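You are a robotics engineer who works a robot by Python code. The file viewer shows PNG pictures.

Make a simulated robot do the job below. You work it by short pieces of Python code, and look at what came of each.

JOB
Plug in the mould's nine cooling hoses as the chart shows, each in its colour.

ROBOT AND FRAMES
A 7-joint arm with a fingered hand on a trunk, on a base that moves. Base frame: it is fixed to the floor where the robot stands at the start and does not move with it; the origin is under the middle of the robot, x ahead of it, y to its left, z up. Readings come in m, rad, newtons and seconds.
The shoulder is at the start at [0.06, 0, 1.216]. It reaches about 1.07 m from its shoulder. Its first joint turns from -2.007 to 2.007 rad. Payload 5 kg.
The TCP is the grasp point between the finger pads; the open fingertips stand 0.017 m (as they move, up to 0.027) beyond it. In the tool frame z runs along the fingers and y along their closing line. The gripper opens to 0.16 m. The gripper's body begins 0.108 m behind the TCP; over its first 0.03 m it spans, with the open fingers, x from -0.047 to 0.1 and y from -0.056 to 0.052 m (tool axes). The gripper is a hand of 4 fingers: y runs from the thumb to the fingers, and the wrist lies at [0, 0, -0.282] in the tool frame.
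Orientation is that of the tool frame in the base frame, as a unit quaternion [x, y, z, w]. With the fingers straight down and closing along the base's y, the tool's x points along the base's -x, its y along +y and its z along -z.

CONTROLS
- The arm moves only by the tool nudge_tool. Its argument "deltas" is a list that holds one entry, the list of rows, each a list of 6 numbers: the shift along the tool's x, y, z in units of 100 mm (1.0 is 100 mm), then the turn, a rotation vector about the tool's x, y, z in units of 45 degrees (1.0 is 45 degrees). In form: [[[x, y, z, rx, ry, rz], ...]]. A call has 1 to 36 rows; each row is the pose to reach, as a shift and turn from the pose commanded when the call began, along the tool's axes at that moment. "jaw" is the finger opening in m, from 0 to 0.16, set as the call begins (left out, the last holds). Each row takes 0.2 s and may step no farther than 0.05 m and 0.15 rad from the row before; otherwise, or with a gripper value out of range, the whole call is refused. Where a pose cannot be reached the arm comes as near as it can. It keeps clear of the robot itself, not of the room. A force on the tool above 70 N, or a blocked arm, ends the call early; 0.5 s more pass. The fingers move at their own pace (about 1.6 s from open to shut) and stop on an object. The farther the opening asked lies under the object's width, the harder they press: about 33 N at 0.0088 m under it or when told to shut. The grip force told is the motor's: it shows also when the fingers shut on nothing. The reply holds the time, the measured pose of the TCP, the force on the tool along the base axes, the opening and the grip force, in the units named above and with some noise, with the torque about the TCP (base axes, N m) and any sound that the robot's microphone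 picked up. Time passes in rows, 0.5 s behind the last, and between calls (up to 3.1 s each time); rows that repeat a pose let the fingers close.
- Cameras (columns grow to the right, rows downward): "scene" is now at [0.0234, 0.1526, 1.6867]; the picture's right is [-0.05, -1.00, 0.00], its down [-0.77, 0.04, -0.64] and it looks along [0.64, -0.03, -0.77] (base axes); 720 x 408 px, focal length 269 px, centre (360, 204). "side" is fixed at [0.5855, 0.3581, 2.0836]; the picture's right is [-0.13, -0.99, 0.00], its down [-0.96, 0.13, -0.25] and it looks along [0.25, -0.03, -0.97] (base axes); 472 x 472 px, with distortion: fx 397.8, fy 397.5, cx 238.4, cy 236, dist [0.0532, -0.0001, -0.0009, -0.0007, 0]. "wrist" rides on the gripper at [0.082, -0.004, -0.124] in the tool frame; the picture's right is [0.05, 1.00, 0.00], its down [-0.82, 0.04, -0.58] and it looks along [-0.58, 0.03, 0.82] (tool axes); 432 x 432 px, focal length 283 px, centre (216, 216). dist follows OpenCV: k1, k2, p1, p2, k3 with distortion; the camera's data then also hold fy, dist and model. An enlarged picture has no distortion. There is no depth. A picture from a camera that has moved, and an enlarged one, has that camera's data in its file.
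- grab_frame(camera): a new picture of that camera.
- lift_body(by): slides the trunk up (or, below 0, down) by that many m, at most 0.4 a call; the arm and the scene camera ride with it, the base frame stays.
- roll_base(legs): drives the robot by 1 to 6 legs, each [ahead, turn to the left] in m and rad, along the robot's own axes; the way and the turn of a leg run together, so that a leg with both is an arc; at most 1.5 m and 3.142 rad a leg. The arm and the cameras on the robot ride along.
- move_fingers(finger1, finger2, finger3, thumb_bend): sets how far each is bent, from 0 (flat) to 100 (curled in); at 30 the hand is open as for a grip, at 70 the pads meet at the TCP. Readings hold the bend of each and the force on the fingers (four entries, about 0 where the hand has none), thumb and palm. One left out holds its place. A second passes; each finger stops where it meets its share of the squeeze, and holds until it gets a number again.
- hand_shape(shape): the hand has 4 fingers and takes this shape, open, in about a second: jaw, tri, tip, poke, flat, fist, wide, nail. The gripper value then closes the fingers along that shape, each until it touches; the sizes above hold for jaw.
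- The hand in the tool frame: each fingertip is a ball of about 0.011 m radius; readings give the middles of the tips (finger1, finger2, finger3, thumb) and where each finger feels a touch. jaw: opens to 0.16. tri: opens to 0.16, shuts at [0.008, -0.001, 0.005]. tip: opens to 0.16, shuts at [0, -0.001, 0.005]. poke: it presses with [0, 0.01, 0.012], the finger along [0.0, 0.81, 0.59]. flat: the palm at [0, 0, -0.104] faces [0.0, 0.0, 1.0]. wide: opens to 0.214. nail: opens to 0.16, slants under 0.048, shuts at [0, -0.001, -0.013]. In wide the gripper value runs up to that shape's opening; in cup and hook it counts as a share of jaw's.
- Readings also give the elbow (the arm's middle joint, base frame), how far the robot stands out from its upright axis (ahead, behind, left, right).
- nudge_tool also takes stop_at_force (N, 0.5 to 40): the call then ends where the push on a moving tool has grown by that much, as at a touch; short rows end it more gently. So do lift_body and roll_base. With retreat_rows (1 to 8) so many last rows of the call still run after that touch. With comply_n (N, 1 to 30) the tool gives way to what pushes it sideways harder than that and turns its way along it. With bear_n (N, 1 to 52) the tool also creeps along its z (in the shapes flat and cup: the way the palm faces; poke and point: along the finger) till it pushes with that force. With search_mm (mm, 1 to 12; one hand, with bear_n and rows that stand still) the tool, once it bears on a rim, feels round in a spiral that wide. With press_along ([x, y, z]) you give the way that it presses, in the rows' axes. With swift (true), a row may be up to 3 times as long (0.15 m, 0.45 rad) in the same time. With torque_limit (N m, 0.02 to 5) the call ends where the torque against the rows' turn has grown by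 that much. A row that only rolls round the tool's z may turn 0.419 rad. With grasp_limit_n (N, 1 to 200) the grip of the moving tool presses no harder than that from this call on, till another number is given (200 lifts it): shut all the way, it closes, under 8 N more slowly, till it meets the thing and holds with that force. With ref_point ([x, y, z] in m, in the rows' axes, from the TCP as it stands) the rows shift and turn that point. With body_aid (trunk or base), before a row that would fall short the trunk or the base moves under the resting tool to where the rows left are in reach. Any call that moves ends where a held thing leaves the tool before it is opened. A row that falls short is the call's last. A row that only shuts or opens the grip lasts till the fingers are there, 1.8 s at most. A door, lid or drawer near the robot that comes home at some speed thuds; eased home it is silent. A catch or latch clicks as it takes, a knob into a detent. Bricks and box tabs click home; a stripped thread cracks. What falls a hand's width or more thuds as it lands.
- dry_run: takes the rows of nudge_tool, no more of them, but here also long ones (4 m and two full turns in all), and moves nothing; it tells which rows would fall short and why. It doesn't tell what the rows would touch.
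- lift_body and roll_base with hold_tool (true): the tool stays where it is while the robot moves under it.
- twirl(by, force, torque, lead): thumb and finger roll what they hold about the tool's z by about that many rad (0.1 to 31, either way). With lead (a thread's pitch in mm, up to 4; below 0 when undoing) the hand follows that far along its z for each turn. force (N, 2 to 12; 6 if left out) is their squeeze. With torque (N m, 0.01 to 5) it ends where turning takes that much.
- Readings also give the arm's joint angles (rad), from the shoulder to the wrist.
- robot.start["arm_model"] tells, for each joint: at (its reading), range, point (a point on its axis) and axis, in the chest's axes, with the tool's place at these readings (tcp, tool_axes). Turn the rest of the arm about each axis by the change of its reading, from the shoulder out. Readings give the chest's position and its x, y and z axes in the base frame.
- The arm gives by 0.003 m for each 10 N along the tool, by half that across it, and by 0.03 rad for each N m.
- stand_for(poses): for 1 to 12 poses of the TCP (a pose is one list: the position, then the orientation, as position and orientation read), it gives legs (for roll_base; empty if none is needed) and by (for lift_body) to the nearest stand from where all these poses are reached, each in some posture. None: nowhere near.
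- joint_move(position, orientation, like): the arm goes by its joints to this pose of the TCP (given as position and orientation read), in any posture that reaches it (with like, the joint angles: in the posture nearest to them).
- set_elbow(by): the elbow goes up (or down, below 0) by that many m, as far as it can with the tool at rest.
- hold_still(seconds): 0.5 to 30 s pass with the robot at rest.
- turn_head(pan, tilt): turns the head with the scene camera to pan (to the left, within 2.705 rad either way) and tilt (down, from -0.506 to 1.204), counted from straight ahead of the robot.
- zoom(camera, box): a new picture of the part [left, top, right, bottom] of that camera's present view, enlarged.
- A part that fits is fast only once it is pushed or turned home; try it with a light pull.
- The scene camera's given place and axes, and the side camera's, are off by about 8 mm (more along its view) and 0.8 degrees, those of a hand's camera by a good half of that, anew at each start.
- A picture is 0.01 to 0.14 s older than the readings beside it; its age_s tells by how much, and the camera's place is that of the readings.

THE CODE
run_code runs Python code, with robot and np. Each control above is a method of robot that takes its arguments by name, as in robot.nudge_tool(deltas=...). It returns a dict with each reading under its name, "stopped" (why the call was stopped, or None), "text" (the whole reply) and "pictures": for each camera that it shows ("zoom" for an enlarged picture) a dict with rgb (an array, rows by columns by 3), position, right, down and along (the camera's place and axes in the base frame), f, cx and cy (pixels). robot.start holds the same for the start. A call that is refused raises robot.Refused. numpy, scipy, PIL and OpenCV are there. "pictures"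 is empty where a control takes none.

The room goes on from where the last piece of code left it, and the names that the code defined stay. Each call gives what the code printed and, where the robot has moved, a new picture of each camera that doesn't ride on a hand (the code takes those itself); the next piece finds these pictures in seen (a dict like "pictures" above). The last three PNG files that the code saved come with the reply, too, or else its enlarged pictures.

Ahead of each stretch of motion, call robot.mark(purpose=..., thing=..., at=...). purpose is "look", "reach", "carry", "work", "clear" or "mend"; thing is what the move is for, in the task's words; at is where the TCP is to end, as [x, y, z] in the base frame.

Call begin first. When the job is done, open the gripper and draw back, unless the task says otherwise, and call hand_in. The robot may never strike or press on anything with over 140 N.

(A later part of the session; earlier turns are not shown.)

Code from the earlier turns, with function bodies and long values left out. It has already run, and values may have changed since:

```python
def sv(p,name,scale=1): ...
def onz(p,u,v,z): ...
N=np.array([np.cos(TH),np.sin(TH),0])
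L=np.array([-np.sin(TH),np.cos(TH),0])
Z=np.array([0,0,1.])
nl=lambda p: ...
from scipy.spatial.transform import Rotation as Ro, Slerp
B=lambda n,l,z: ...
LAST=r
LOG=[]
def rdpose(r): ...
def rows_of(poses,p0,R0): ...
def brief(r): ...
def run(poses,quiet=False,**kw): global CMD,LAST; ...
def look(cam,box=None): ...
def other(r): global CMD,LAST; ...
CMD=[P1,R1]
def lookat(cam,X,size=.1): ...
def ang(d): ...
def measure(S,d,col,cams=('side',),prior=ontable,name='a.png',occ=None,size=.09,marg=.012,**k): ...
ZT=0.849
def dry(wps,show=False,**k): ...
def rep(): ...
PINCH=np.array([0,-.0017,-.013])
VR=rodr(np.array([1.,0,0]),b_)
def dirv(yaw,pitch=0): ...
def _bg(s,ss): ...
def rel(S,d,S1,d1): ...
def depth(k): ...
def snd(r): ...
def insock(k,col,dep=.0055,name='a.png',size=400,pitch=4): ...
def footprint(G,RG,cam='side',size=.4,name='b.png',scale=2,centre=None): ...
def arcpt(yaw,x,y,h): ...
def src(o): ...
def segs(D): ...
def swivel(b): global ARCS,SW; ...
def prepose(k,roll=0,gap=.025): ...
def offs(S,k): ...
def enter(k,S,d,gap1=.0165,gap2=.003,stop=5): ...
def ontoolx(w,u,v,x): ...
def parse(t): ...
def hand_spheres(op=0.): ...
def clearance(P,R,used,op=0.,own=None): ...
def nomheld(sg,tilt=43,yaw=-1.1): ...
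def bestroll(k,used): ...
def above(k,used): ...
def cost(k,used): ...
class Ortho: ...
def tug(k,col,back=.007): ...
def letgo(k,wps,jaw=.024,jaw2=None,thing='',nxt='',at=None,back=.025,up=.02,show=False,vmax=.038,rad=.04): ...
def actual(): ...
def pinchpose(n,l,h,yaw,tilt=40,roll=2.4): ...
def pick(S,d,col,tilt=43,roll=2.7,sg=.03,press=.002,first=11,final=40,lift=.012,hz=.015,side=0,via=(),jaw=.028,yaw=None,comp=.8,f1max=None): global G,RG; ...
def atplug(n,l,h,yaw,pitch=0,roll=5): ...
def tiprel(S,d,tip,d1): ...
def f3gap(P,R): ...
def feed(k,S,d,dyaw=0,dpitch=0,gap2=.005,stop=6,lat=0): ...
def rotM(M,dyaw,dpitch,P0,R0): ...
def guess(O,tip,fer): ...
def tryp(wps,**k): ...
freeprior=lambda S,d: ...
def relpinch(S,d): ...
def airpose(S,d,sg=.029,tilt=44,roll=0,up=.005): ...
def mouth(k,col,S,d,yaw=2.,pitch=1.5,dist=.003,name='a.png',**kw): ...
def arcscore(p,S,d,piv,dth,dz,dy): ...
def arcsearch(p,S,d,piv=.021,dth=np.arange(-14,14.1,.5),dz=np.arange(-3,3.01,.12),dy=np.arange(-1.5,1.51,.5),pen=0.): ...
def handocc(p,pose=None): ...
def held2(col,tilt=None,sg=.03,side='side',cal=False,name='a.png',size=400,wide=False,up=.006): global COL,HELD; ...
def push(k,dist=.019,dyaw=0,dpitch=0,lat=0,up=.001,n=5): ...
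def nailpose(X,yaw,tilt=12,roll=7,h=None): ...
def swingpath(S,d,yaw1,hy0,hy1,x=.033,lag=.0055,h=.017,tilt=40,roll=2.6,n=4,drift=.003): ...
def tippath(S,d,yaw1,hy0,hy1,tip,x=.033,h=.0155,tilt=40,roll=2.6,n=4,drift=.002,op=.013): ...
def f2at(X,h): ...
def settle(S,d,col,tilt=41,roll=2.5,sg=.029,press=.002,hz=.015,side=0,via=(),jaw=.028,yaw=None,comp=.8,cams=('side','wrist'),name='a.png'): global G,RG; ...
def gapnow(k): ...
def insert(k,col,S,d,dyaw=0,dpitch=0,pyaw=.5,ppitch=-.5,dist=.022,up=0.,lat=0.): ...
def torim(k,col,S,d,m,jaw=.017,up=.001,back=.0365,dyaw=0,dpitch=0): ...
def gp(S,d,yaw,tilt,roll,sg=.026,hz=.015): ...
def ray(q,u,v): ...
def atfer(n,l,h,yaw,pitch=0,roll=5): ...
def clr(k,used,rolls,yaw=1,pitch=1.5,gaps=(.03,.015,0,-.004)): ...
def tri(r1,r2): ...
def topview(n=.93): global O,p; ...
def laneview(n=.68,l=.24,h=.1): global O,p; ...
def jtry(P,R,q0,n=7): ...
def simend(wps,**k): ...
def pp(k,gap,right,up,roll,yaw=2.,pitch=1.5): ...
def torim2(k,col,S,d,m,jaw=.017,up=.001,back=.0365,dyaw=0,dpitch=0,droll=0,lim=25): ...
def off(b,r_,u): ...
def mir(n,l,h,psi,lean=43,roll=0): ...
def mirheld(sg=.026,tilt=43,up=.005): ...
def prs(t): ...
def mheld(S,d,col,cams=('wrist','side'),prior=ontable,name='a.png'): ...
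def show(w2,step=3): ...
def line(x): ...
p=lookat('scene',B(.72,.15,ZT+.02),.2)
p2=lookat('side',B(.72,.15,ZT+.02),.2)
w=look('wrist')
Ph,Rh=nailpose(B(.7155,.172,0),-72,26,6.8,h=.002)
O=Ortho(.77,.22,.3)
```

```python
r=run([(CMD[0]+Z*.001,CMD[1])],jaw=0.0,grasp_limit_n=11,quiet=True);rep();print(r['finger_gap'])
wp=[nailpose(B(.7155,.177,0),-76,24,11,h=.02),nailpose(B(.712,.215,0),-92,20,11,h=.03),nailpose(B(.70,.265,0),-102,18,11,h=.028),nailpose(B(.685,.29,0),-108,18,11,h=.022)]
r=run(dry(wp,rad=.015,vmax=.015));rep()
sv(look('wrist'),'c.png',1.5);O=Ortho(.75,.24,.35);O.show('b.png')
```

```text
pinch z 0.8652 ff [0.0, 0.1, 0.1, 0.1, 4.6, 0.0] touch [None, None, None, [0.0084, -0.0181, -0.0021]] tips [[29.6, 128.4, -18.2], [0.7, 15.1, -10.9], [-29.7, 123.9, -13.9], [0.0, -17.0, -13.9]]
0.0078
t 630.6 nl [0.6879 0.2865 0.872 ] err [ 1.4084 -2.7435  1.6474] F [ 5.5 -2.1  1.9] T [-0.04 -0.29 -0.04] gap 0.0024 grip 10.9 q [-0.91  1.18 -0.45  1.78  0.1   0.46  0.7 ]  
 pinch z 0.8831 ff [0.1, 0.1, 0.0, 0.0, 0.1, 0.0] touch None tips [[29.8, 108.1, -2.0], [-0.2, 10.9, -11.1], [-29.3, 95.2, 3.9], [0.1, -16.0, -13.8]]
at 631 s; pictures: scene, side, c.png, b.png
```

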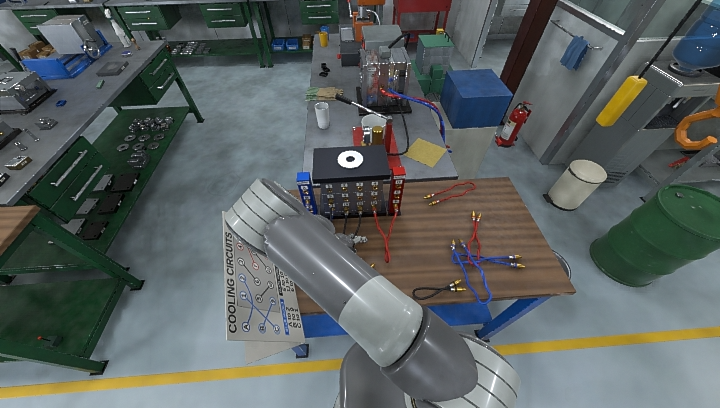

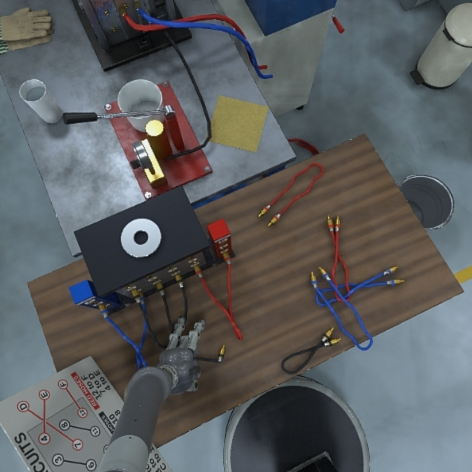

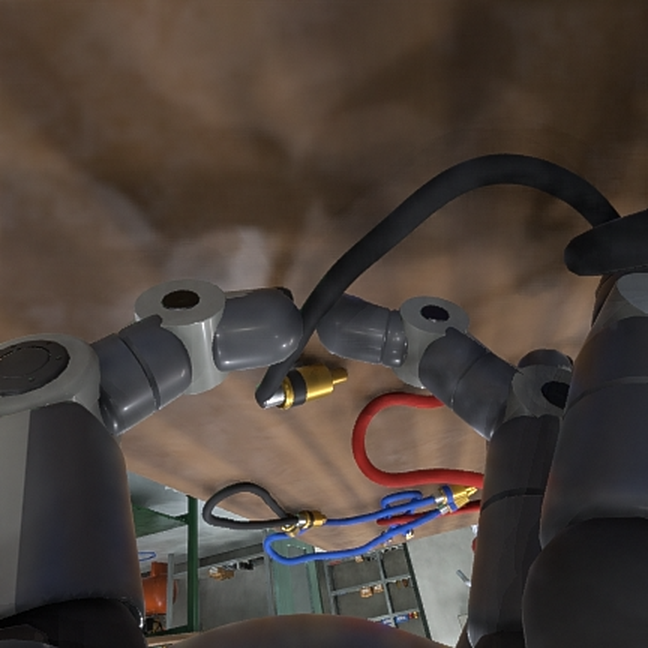

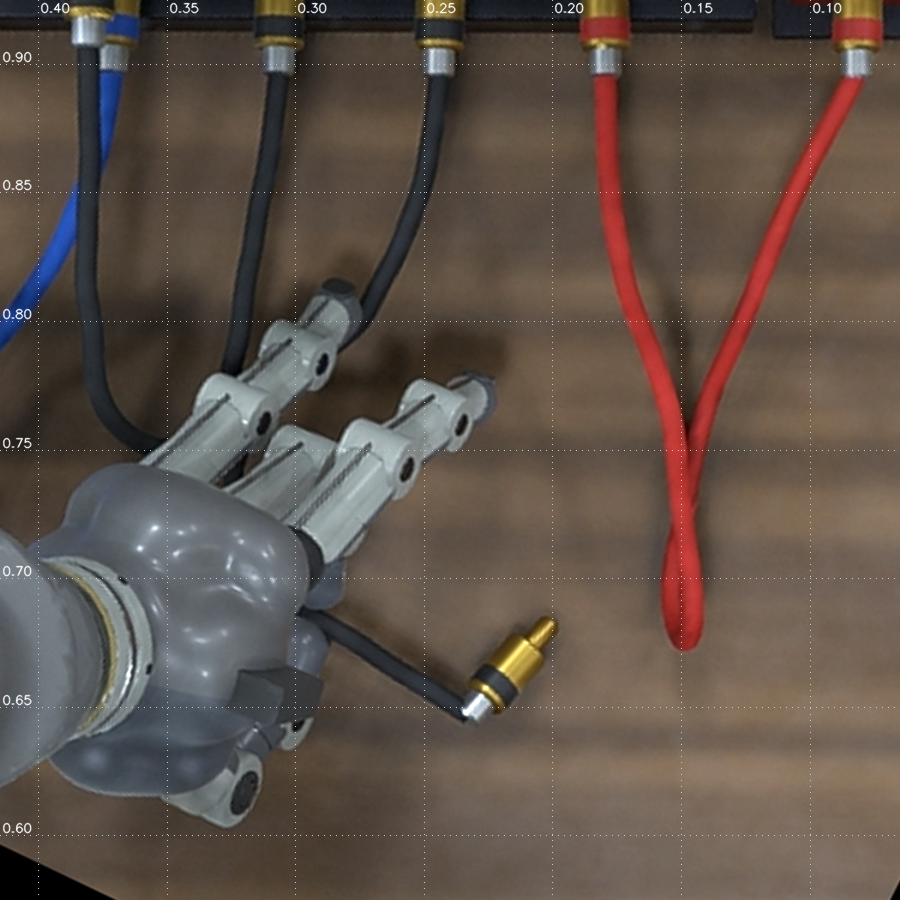

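```python
r=run(dry([pinchpose(.693,.275,.026,-116,19,7),pinchpose(.693,.272,.0135,-118,20,4.5)],rad=.01,vmax=.012,wmax=.1),quiet=True);rep()
wp=[pinchpose(.693,.272,.0137,-118,21,4),pinchpose(.668,.258,.0145,-116,30,3.8),pinchpose(.645,.252,.0155,-113,40,3.8)]
r=run([tuple(CMD)]+dry(wp,rad=.01,vmax=.008,wmax=.08),jaw=.0095);rep()
sv(look('wrist'),'c.png',1.5);O=Ortho(.73,.24,.35);O.show('b.png')
```

```text
pinch z 0.8649 ff [0.1, 0.0, 0.0, 0.0, 0.1, 0.0] touch None tips [[30.2, 110.3, -2.9], [-0.2, 10.9, -11.1], [-29.3, 95.2, 3.9], [0.1, -16.0, -13.8]]
t 634.2 nl [0.6968 0.2701 0.8553] err [52.1567 26.9365  0.4833] F [-0.7  1.2  0.1] T [-0.04 -0.01  0.15] gap 0.0113 grip 0.0 q [-0.86  1.24 -0.46  1.68  0.11  0.58  0.73]  
 pinch z 0.8685 ff [0.1, 0.0, 0.0, 0.0, 0.1, 0.0] touch None tips [[30.4, 127.8, -18.4], [0.4, 16.0, -12.3], [-29.7, 123.5, -14.0], [-0.2, -18.4, -14.3]]
at 634 s; pictures: scene, side, c.png, b.png
```

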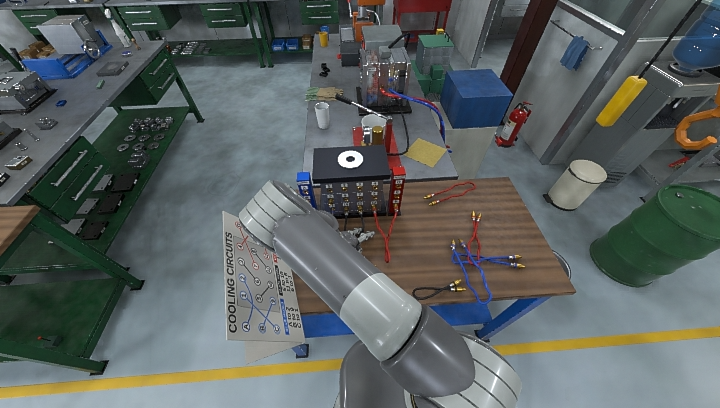

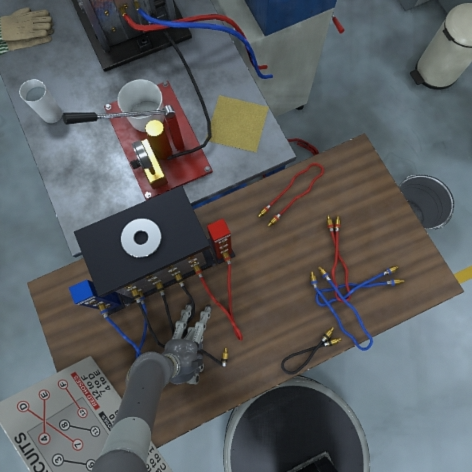

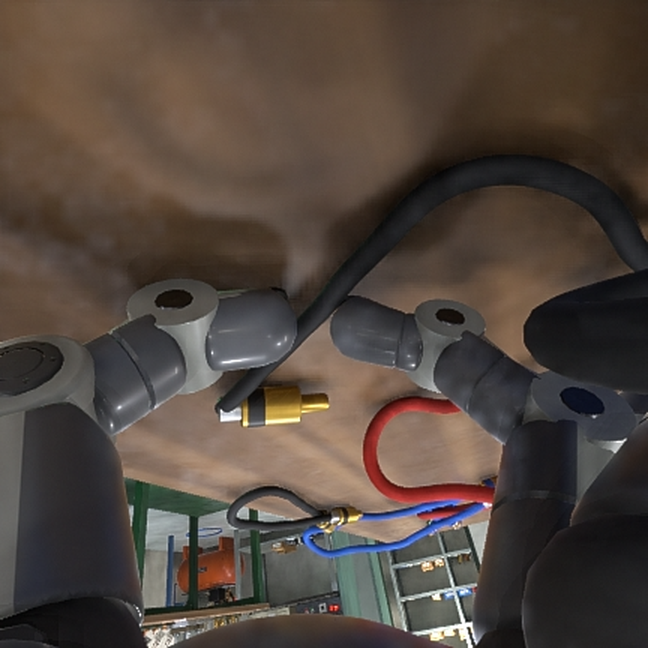

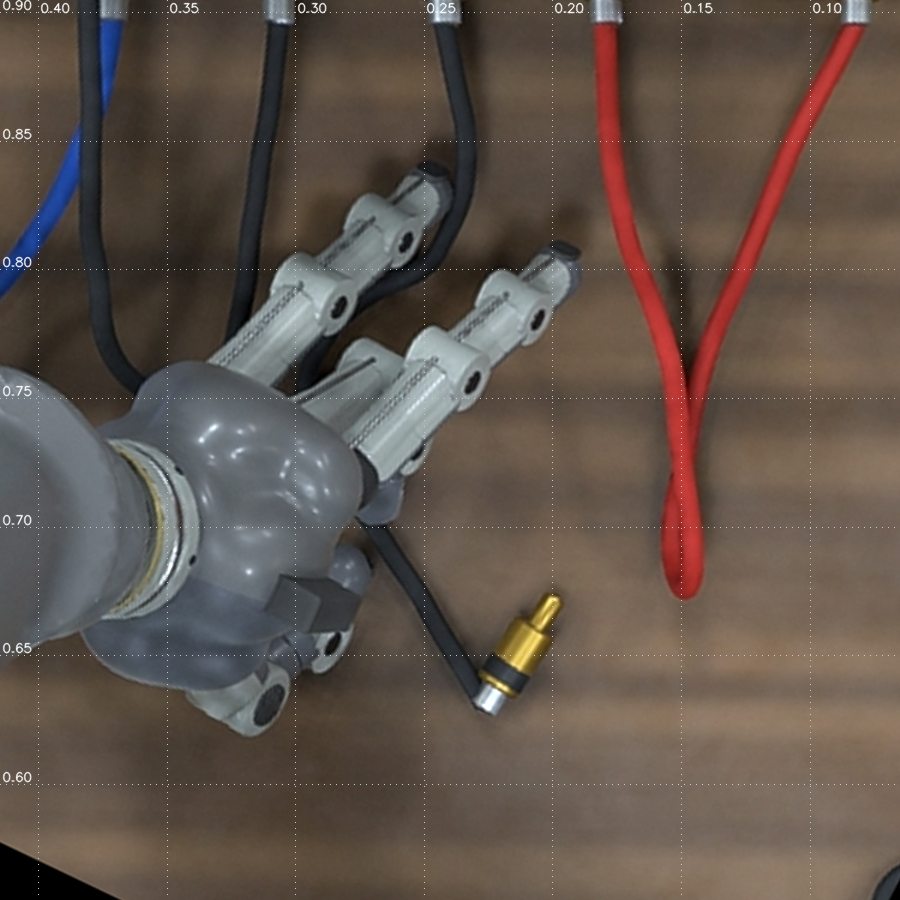

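```python
print(LAST['text']);print(LAST['stopped']);print(LOG[-2][-400:])
```

```text
time: 634.2
position: [0.5792, 0.4722, 0.8553]
orientation: [0.749, 0.635, -0.068, 0.179]
force: [-1.0, 0.9, 0.1]
wrist_torque: [-0.04, -0.02, 0.15]
finger_gap: 0.0113
grasp_force: 0.0
shape: nail
bend: [0.0, 72.0, 2.0, 58.0]
finger forces: [0.1, 0.0, 0.0, 0.0, 0.1, 0.0]
fingertips: [[0.0304, 0.1278, -0.0184], [0.0004, 0.016, -0.0123], [-0.0297, 0.1235, -0.014], [-0.0002, -0.0184, -0.0143]]
joint angles: [-0.86, 1.243, -0.461, 1.681, 0.106, 0.579, 0.726]
elbow: [0.3398, 0.5415, 1.4529]
out of reach, approached as far as the arm can: row 1 (row 1: the arm can't take that pose from this posture; short by 0.0 m and 0.052 rad)
joints allow a turn about the tool's z of: [3.142, -4.538]
trunk travel left (down, up): [-0.971, 0.019]
robot x, y, heading: [0.1153, 0.1833, 0.3]
stands out: [0.675, 0.302, 0.355, 0.345]
chest position: [0.1132, 0.1828, 1.3622]
chest axes: [[0.9553, 0.2958, 0.0], [-0.2958, 0.9553, -0.0003], [-0.0001, 0.0003, 1.0]]
head pan, tilt: [-0.051, 0.876]
None
, 0.606, 0.709]
elbow: [0.3458, 0.5373, 1.4506]
joints allow a turn about the tool's z of: [3.142, -4.538]
trunk travel left (down, up): [-0.971, 0.019]
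robot x, y, heading: [0.1153, 0.1833, 0.3]
stands out: [0.658, 0.302, 0.349, 0.345]
chest position: [0.1129, 0.1826, 1.3624]
chest axes: [[0.9552, 0.2961, 0.0003], [-0.2961, 0.9552, -0.0003], [-0.0004, 0.0002, 1.0]]
head pan, tilt: [-0.051, 0.876]
at 634 s; pictures: none, as the robot has not moved
```

```python
print(LOG[-2])
def yts(R):
    Rr=R@VR;y=Rr[:,1];f=np.cross(y,Z);f/=np.linalg.norm(f)
    return round(np.degrees(np.arctan2(f@L,f@N)),1),round(np.degrees(np.arcsin(Rr[:,2]@f)),1),round(np.degrees(np.arcsin(y[2])),1)
for t in LOG[-3:]:
    x=prs(t);R_=Ro.from_quat(x['orientation']).as_matrix();print(nl(np.array(x['position'])+R_@PINCH).round(4),yts(R_),x['joint angles'],x['chest position'])
```

```text
time: 632.1
position: [0.5796, 0.4692, 0.8536]
orientation: [0.751, 0.632, -0.077, 0.172]
force: [2.3, 3.3, 8.6]
wrist_torque: [0.06, -0.88, 0.46]
finger_gap: 0.0024
grasp_force: 11.0
shape: nail
bend: [12.0, 74.0, 27.0, 60.0]
finger forces: [0.1, 0.0, 0.0, 0.0, 0.1, 0.0]
fingertips: [[0.0302, 0.1103, -0.0029], [-0.0002, 0.0109, -0.0111], [-0.0293, 0.0952, 0.0039], [0.0001, -0.016, -0.0138]]
joint angles: [-0.84, 1.244, -0.45, 1.667, 0.103, 0.606, 0.709]
elbow: [0.3458, 0.5373, 1.4506]
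joints allow a turn about the tool's z of: [3.142, -4.538]
trunk travel left (down, up): [-0.971, 0.019]
robot x, y, heading: [0.1153, 0.1833, 0.3]
stands out: [0.658, 0.302, 0.349, 0.345]
chest position: [0.1129, 0.1826, 1.3624]
chest axes: [[0.9552, 0.2961, 0.0003], [-0.2961, 0.9552, -0.0003], [-0.0004, 0.0002, 1.0]]
head pan, tilt: [-0.051, 0.876]
[0.6852 0.2915 0.8838] (np.float64(-109.2), np.float64(17.6), np.float64(8.4)) [-0.913, 1.178, -0.452, 1.778, 0.098, 0.464, 0.705] [0.1148, 0.1825, 1.3622]
[0.6949 0.2727 0.8654] (np.float64(-117.3), np.float64(19.6), np.float64(6.2)) [-0.84, 1.244, -0.45, 1.667, 0.103, 0.606, 0.709] [0.1129, 0.1826, 1.3624]
[0.6951 0.2757 0.867 ] (np.float64(-116.7), np.float64(19.4), np.float64(7.4)) [-0.86, 1.243, -0.461, 1.681, 0.106, 0.579, 0.726] [0.1132, 0.1828, 1.3622]
at 634 s; pictures: none, as the robot has not moved
```

```python
_run0=run
def run(poses,quiet=False,**kw):
    global LAST,CMD
    for i in range(0,len(poses),36):
        part=poses[i:i+36]
        r=robot.nudge_tool(deltas=[rows_of(part,*CMD)],**kw);LAST=r;LOG.append(r['text'])
        if 'out of reach' in r['text']: r['stopped']=r['stopped'] or [l for l in r['text'].split('\n') if 'out of reach' in l][0]
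        if r['stopped']:
            CMD=list(rdpose(r));brief(r);return r
        CMD=list(part[-1])
    if not quiet: brief(r)
    return r
CMD=list(actual());print(nl(CMD[0]+CMD[1]@PINCH),yts(CMD[1]))
wp=[pinchpose(.69,.272,.0145,-117,22,5),pinchpose(.668,.258,.0148,-116,30,4.5),pinchpose(.645,.252,.0158,-113,40,4)]
show(wp)
print(robot.dry_run(deltas=[rows_of([pinchpose(.693,.272,.0135,-118,20,4.5)],*CMD)])['text'])
```

```text
[0.6957 0.2769 0.8681] (np.float64(-116.6), np.float64(19.4), np.float64(7.3))
[0.694 0.269 0.854] [-0.85  1.26 -0.46  1.65  0.09  0.63  0.71  0.  ]
[0.657 0.247 0.854] [-0.94  1.36 -0.52  1.57 -0.05  0.91  0.7   0.  ]
[0.645 0.243 0.855] [-0.98  1.41 -0.53  1.53 -0.1   1.01  0.69  0.  ]
6 every row is in reach
every row is in reach
fingertips at the last pose, as now bent (base frame): [[0.706, 0.475, 0.87], [0.59, 0.463, 0.858], [0.691, 0.419, 0.886], [0.557, 0.469, 0.856]]
at 634 s; pictures: scene, side
```

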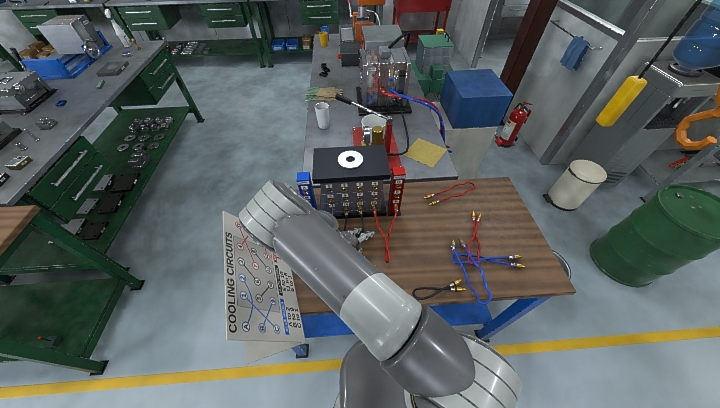

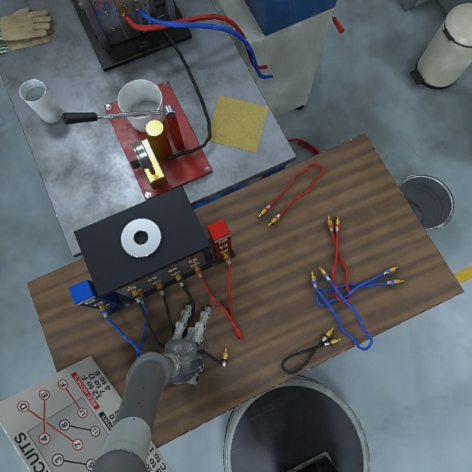

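```python
r=run(dry(wp,rad=.008,vmax=.008,wmax=.08));rep();print(yts(actual()[1]))
sv(look('wrist'),'c.png',1.5);O=Ortho(.73,.24,.35);O.show('b.png')
```

```text
t 636.7 nl [0.651  0.241  0.8559] err [ 6.3972 -2.1434  0.7725] F [16.6  1.2 11.4] T [-0.05 -0.22  0.42] gap 0.0161 grip 11.2 q [-0.99  1.4  -0.54  1.55 -0.1   0.97  0.7 ]  
 pinch z 0.8648 ff [0.0, 0.0, 0.0, 0.0, 0.0, 0.0] touch None tips [[29.9, 124.6, -15.9], [-0.3, 23.5, -10.9], [-29.8, 121.9, -13.4], [0.2, -14.5, -14.9]]
(np.float64(-112.0), np.float64(39.6), np.float64(4.7))
at 637 s; pictures: scene, side, c.png, b.png
```

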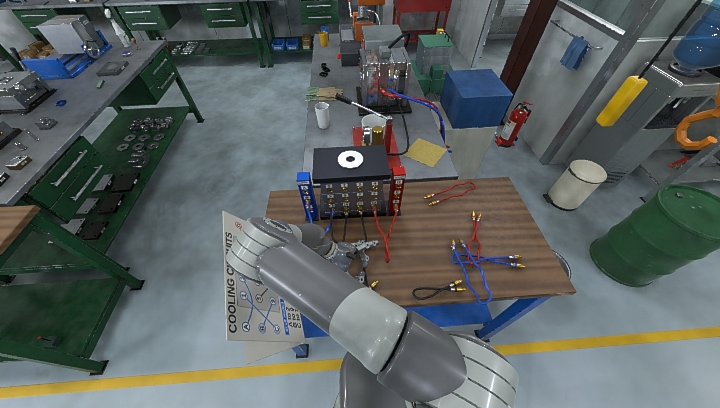

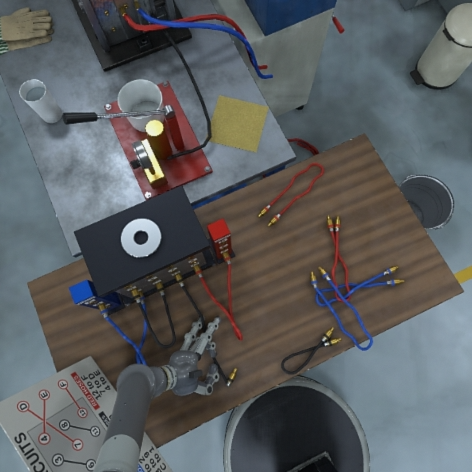

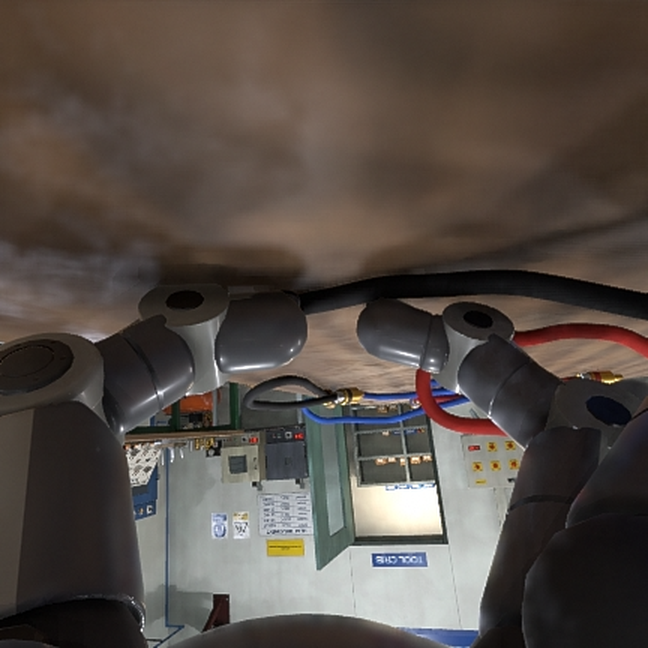

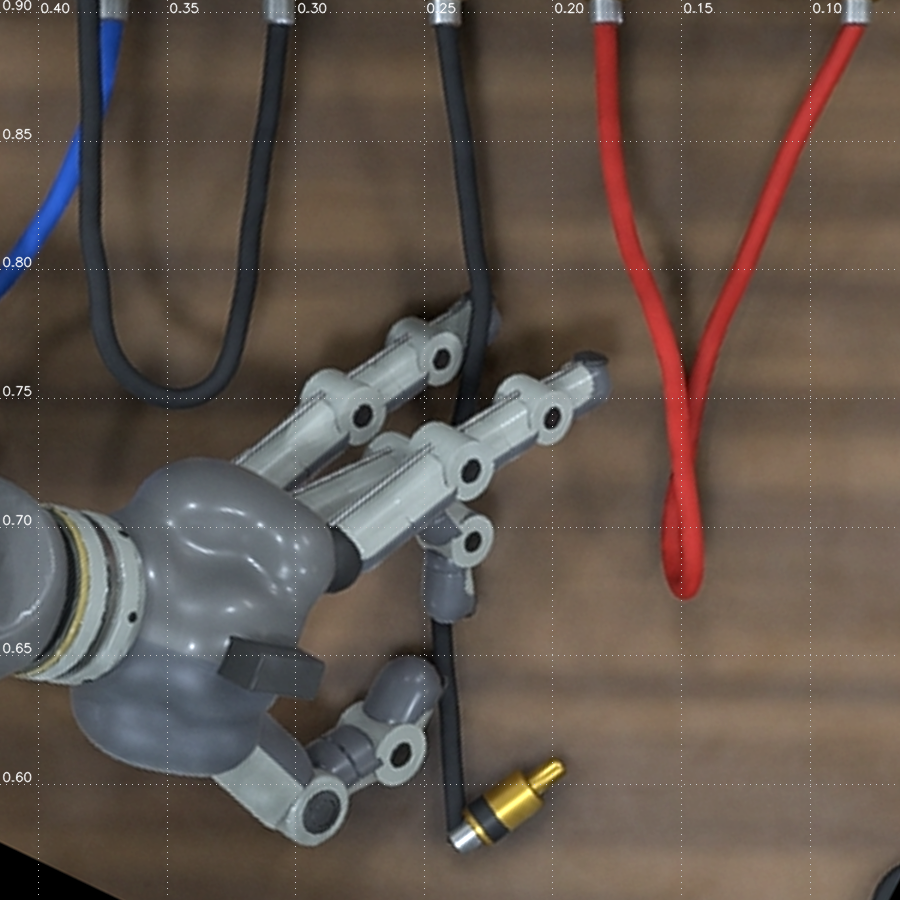

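```python
robot.mark(purpose='mend',thing='black hose 11-8, free plug',at=pinchpose(.72,.26,.10,-120,15,4)[0].tolist())
wp=[pinchpose(.662,.256,.0162,-106,39,4.5),pinchpose(.672,.262,.0175,-100,37,5),pinchpose(.676,.262,.06,-100,30,8),pinchpose(.70,.255,.105,-112,16,5)]
r=run(dry(wp,rad=.008,vmax=.03));rep();print(yts(actual()[1]))
r=run([tuple(CMD)]*2,jaw=.028,quiet=True)
sv(look('wrist'),'c.png',1.5);O=Ortho(.77,.24,.35);O.show('b.png')
```

```text
t 638.0 nl [0.6539 0.2391 0.8555] err [0. 0. 0.] F [7.8 1.3 2.7] T [-0.05  0.04  0.26] gap 0.0097 grip 11.7 q [-0.99  1.4  -0.54  1.55 -0.11  0.96  0.7 ] STOP stopped in row 2: the held thing left the tool; the commanded pose is now the measured one 
 pinch z 0.8655 ff [0.1, 0.1, 0.1, 0.0, 0.0, 0.0] touch None tips [[30.3, 121.9, -13.1], [-0.3, 15.3, -13.2], [-30.2, 99.1, 2.0], [0.3, -10.9, -16.4]]
(np.float64(-111.2), np.float64(39.6), np.float64(5.0))
at 641 s; pictures: scene, side, c.png, b.png
```

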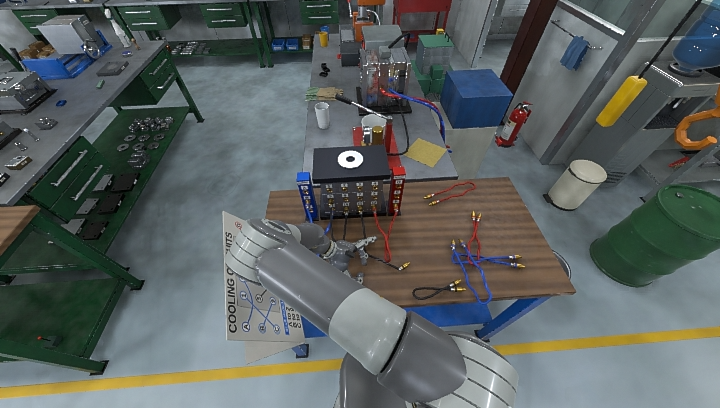

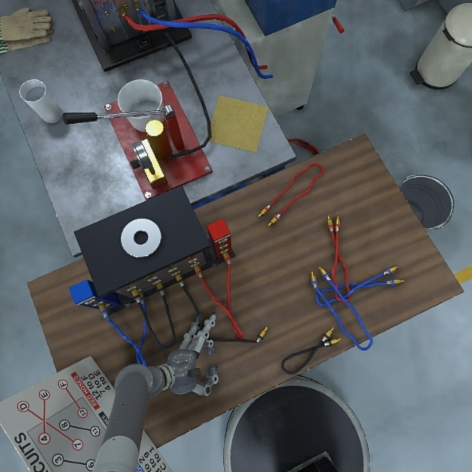

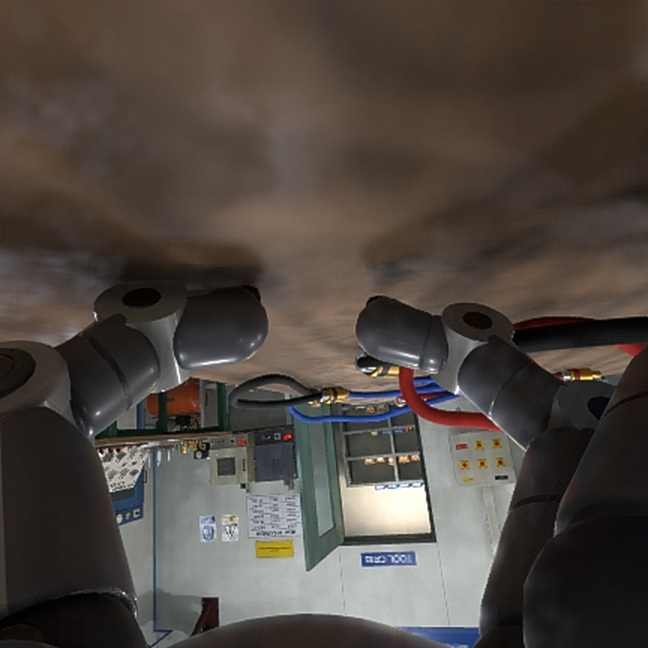

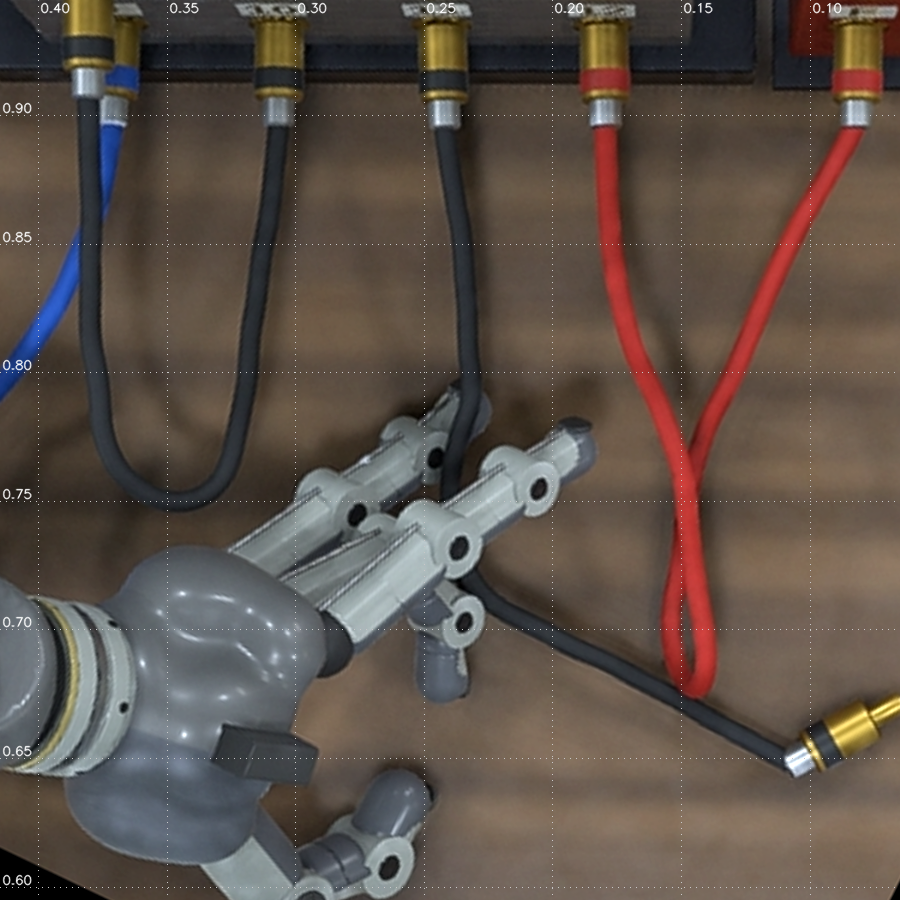

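```python
wp=[pinchpose(.655,.268,.022,-102,38,5),pinchpose(.65,.275,.05,-98,32,6),pinchpose(.675,.26,.11,-105,16,5)]
r=run(dry(wp,rad=.012,vmax=.025));rep();print(yts(actual()[1]))
r=other(robot.hold_still(seconds=.5))
sv(look('wrist'),'c.png',1.5);O=Ortho(.77,.22,.35);O.show('b.png')
```

```text
t 643.4 nl [0.6746 0.2573 0.9461] err [-2.8413  1.6596 -0.7786] F [ 0.4 -0.2 -0.7] T [-0.02  0.01  0.02] gap 0.0289 grip 0.1 q [-0.83  0.94 -0.43  1.96  0.01  0.46  0.57]  
 pinch z 0.9585 ff [0.0, 0.0, 0.0, 0.0, 0.0, 0.0] touch None tips [[30.2, 120.4, -10.8], [-0.2, 25.7, -12.6], [-29.5, 123.6, -15.1], [0.4, -26.5, -14.3]]
(np.float64(-105.4), np.float64(16.1), np.float64(4.9))
at 644 s; pictures: scene, side, c.png, b.png
```

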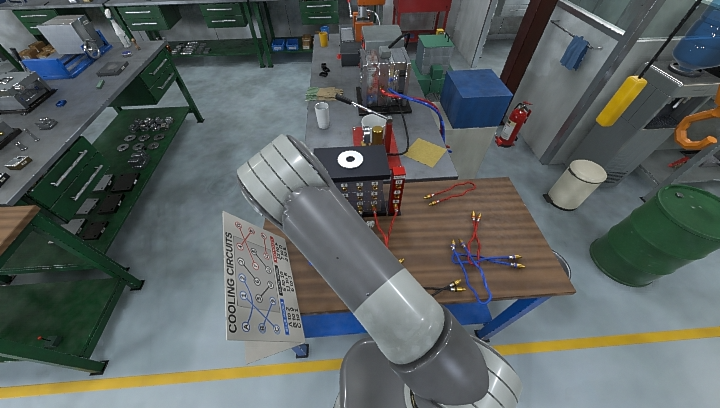

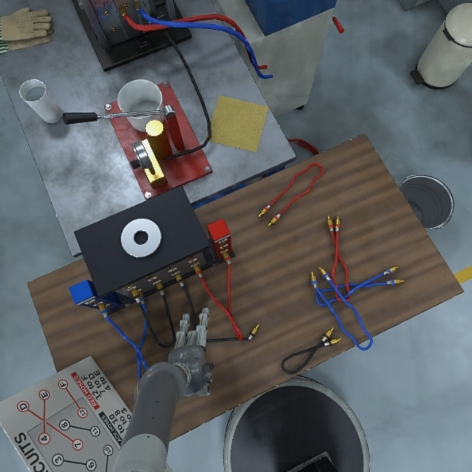

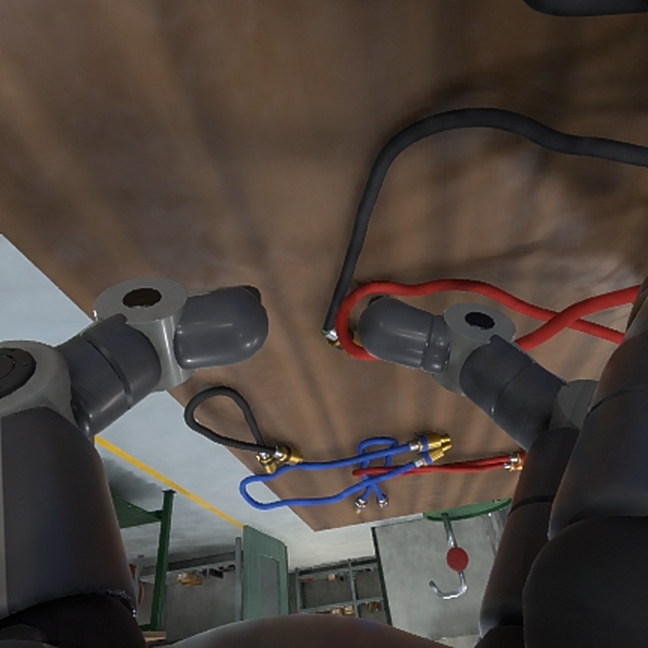

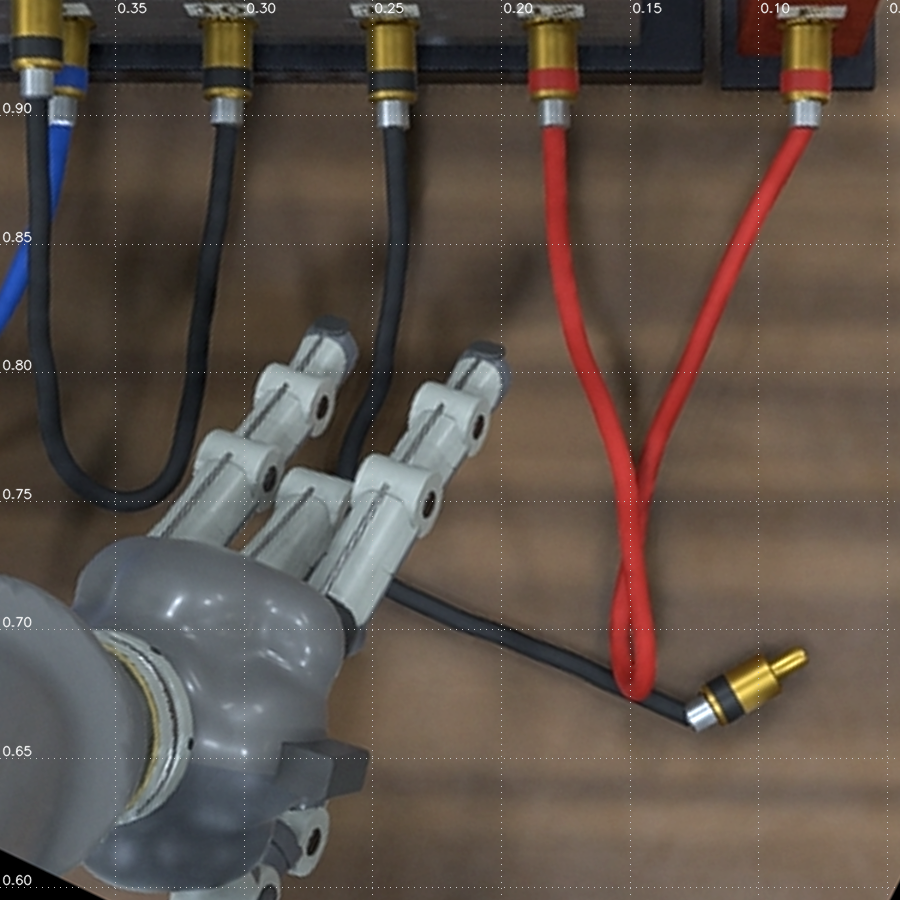

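```python
S,d=guess(O,(806,655),(690,719))
S,d,im=measure(S,d,'k',cams=('side',),occ=handocc,name='a.png');d=dirv(ang(d)[0],0)
tp_,S1,d1=tippath(S,d,-148,-120,-150,'f2',x=.034,h=.0145,tilt=20,roll=3.5,n=5,drift=.001,op=.0155)
G,RG=gp(S1,d1,-149,40,3.2)
O=Ortho(.72,.12,.35)
O.show('b.png',hands=[(tp_[0][0],tp_[0][1],.02)],hmax=.08)
O.show('c.png',hands=[(G,RG,.014)],plugs=[(S1,d1)],hmax=.08)
show([(tp_[0][0]+Z*.08,tp_[0][1])]+tp_+[(G,RG)])
```

```text
plug [0.684  0.0947 0.8581] (-59.9, 0.4) 26
[0.677 0.244 0.946] [-0.81  0.95 -0.43  1.96  0.02  0.45  0.56  0.  ]
[0.675 0.146 0.933] [-0.64  1.   -0.46  1.95  0.04  0.48  0.54  0.  ]
[0.671 0.116 0.852] [-0.54  1.19 -0.41  1.84  0.11  0.41  0.59  0.  ]
[0.637 0.11  0.851] [-0.51  1.2  -0.42  1.85  0.22  0.53  0.72  0.  ]
[0.643 0.116 0.853] [-0.56  1.35 -0.5   1.57  0.05  1.02  0.76  0.  ]
[0.65  0.115 0.854] [-0.56  1.43 -0.52  1.42 -0.05  1.23  0.73  0.  ]
15 every row is in reach
at 644 s; pictures: scene, side, a.png, b.png, c.png
```

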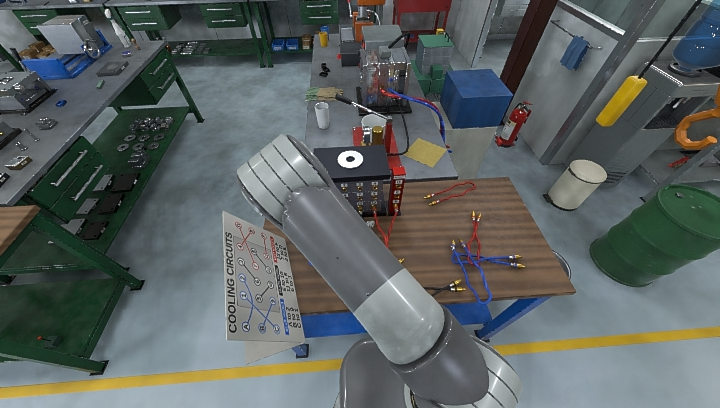

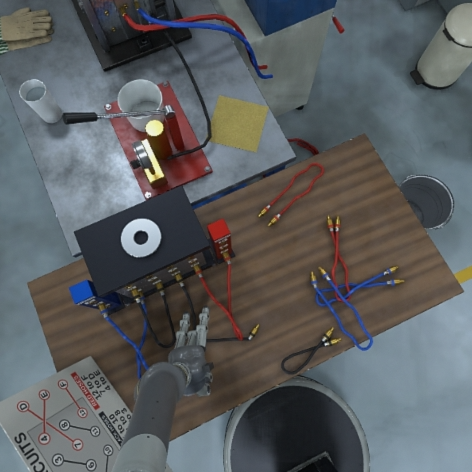

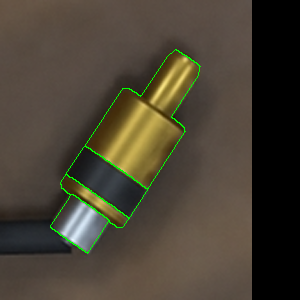

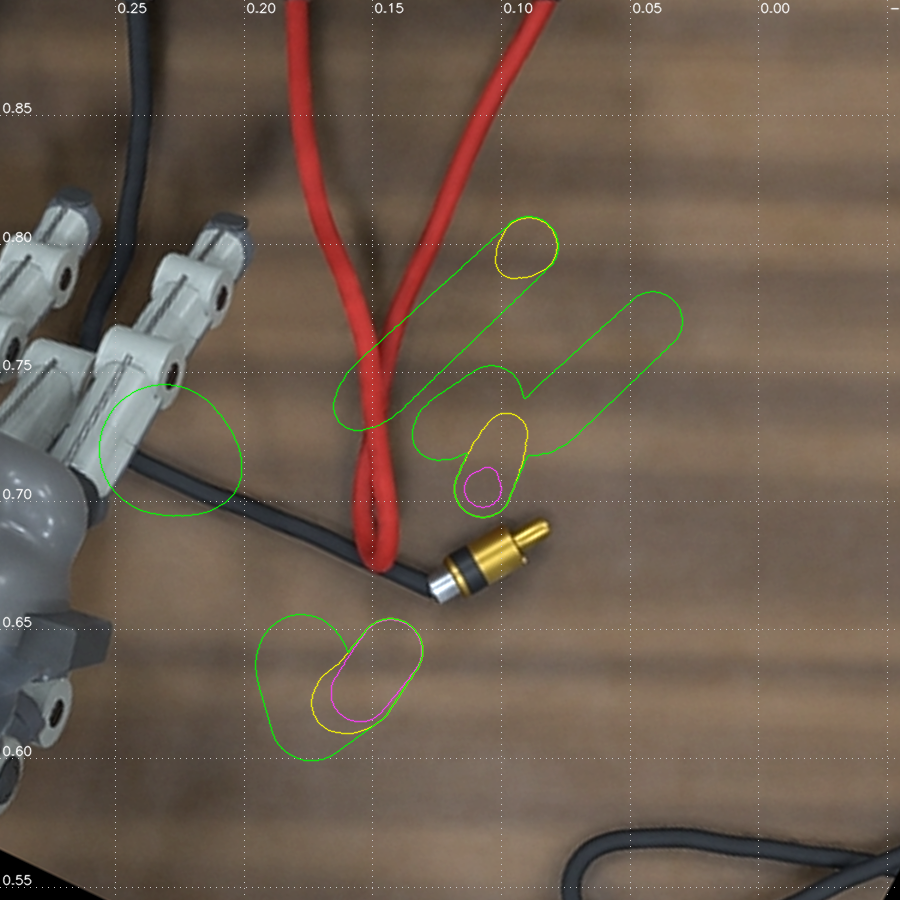

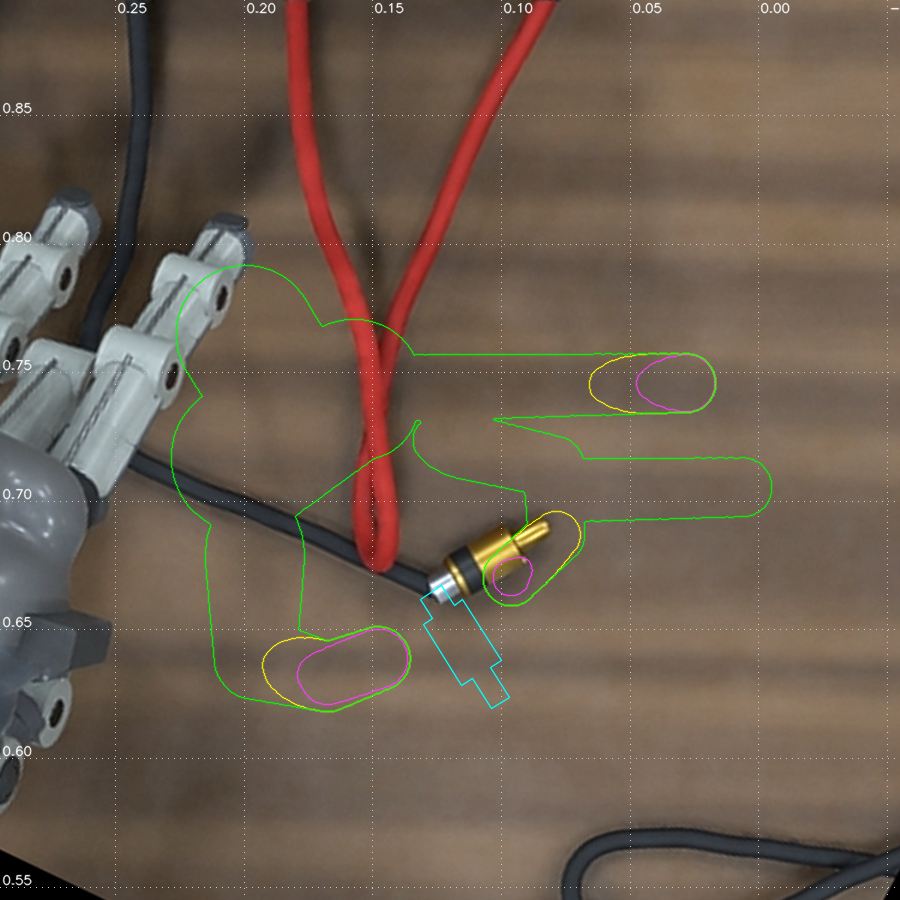

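```python
tp_,S1,d1=tippath(S,d,-148,-130,-150,'f2',x=.034,h=.0135,tilt=20,roll=3.2,n=5,drift=.001,op=.0185)
robot.mark(purpose='reach',thing='black hose 11-8, free plug',at=tp_[-1][0].tolist())
P0,R0=tp_[0]
r=run(dry([(P0+Z*.085+L*.02,R0),(P0+Z*.03,R0),(P0+Z*.004,R0)],rad=.02,vmax=.03),jaw=.046);rep()
Pa,Ra=actual();e=(Pa-CMD[0]);print(nl(e)*1e3)
sv(look('wrist'),'a.png',1.5)
r=run(dry([(p_-e*.8,R_) for p_,R_ in tp_],rad=.004,vmax=.009,wmax=.08));rep()
S,d,im=measure(S1,d1,'k',cams=('wrist','side'),occ=handocc,name='b.png',marg=.02);relpinch(S,d)
sv(look('wrist'),'c.png',1.5)
```

```text
t 646.0 nl [0.6699 0.1269 0.855 ] err [-4.9569  0.6093  0.9326] F [-0.7  0.3  5.1] T [0.17 0.11 0.01] gap 0.0474 grip 0.0 q [-0.55  1.2  -0.42  1.79  0.14  0.52  0.63]  
 pinch z 0.8649 ff [0.0, 0.2, 0.0, 0.0, 4.1, 0.0] touch [None, None, None, [0.0077, -0.0366, -0.0032]] tips [[30.2, 119.8, -11.3], [0.0, 34.2, -11.8], [-29.5, 123.6, -15.1], [-0.3, -36.9, -13.6]]
[-5.1302  0.8682 -0.428 ]
t 647.9 nl [0.6263 0.1194 0.8539] err [-3.245   0.5064  3.4902] F [ 3.1 -3.1 13.2] T [ 0.46  0.15 -0.09] gap 0.0441 grip 0.1 q [-0.49  1.19 -0.41  1.84  0.27  0.59  0.76]  
 pinch z 0.8658 ff [0.0, 0.1, 0.0, 0.0, 12.9, 0.0] touch [None, None, None, [0.0079, -0.0356, -0.0023]] tips [[29.9, 124.8, -14.8], [0.0, 34.2, -11.8], [-29.5, 123.6, -15.1], [-0.5, -33.0, -14.4]]
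plug [0.6334 0.1041 0.8582] (-126.1, -0.8) 180
pinch back 14.0 left -15.3 up 7.5 | tilt 21.4 yaw 23.2
at 648 s; pictures: scene, side, a.png, b.png, c.png
```

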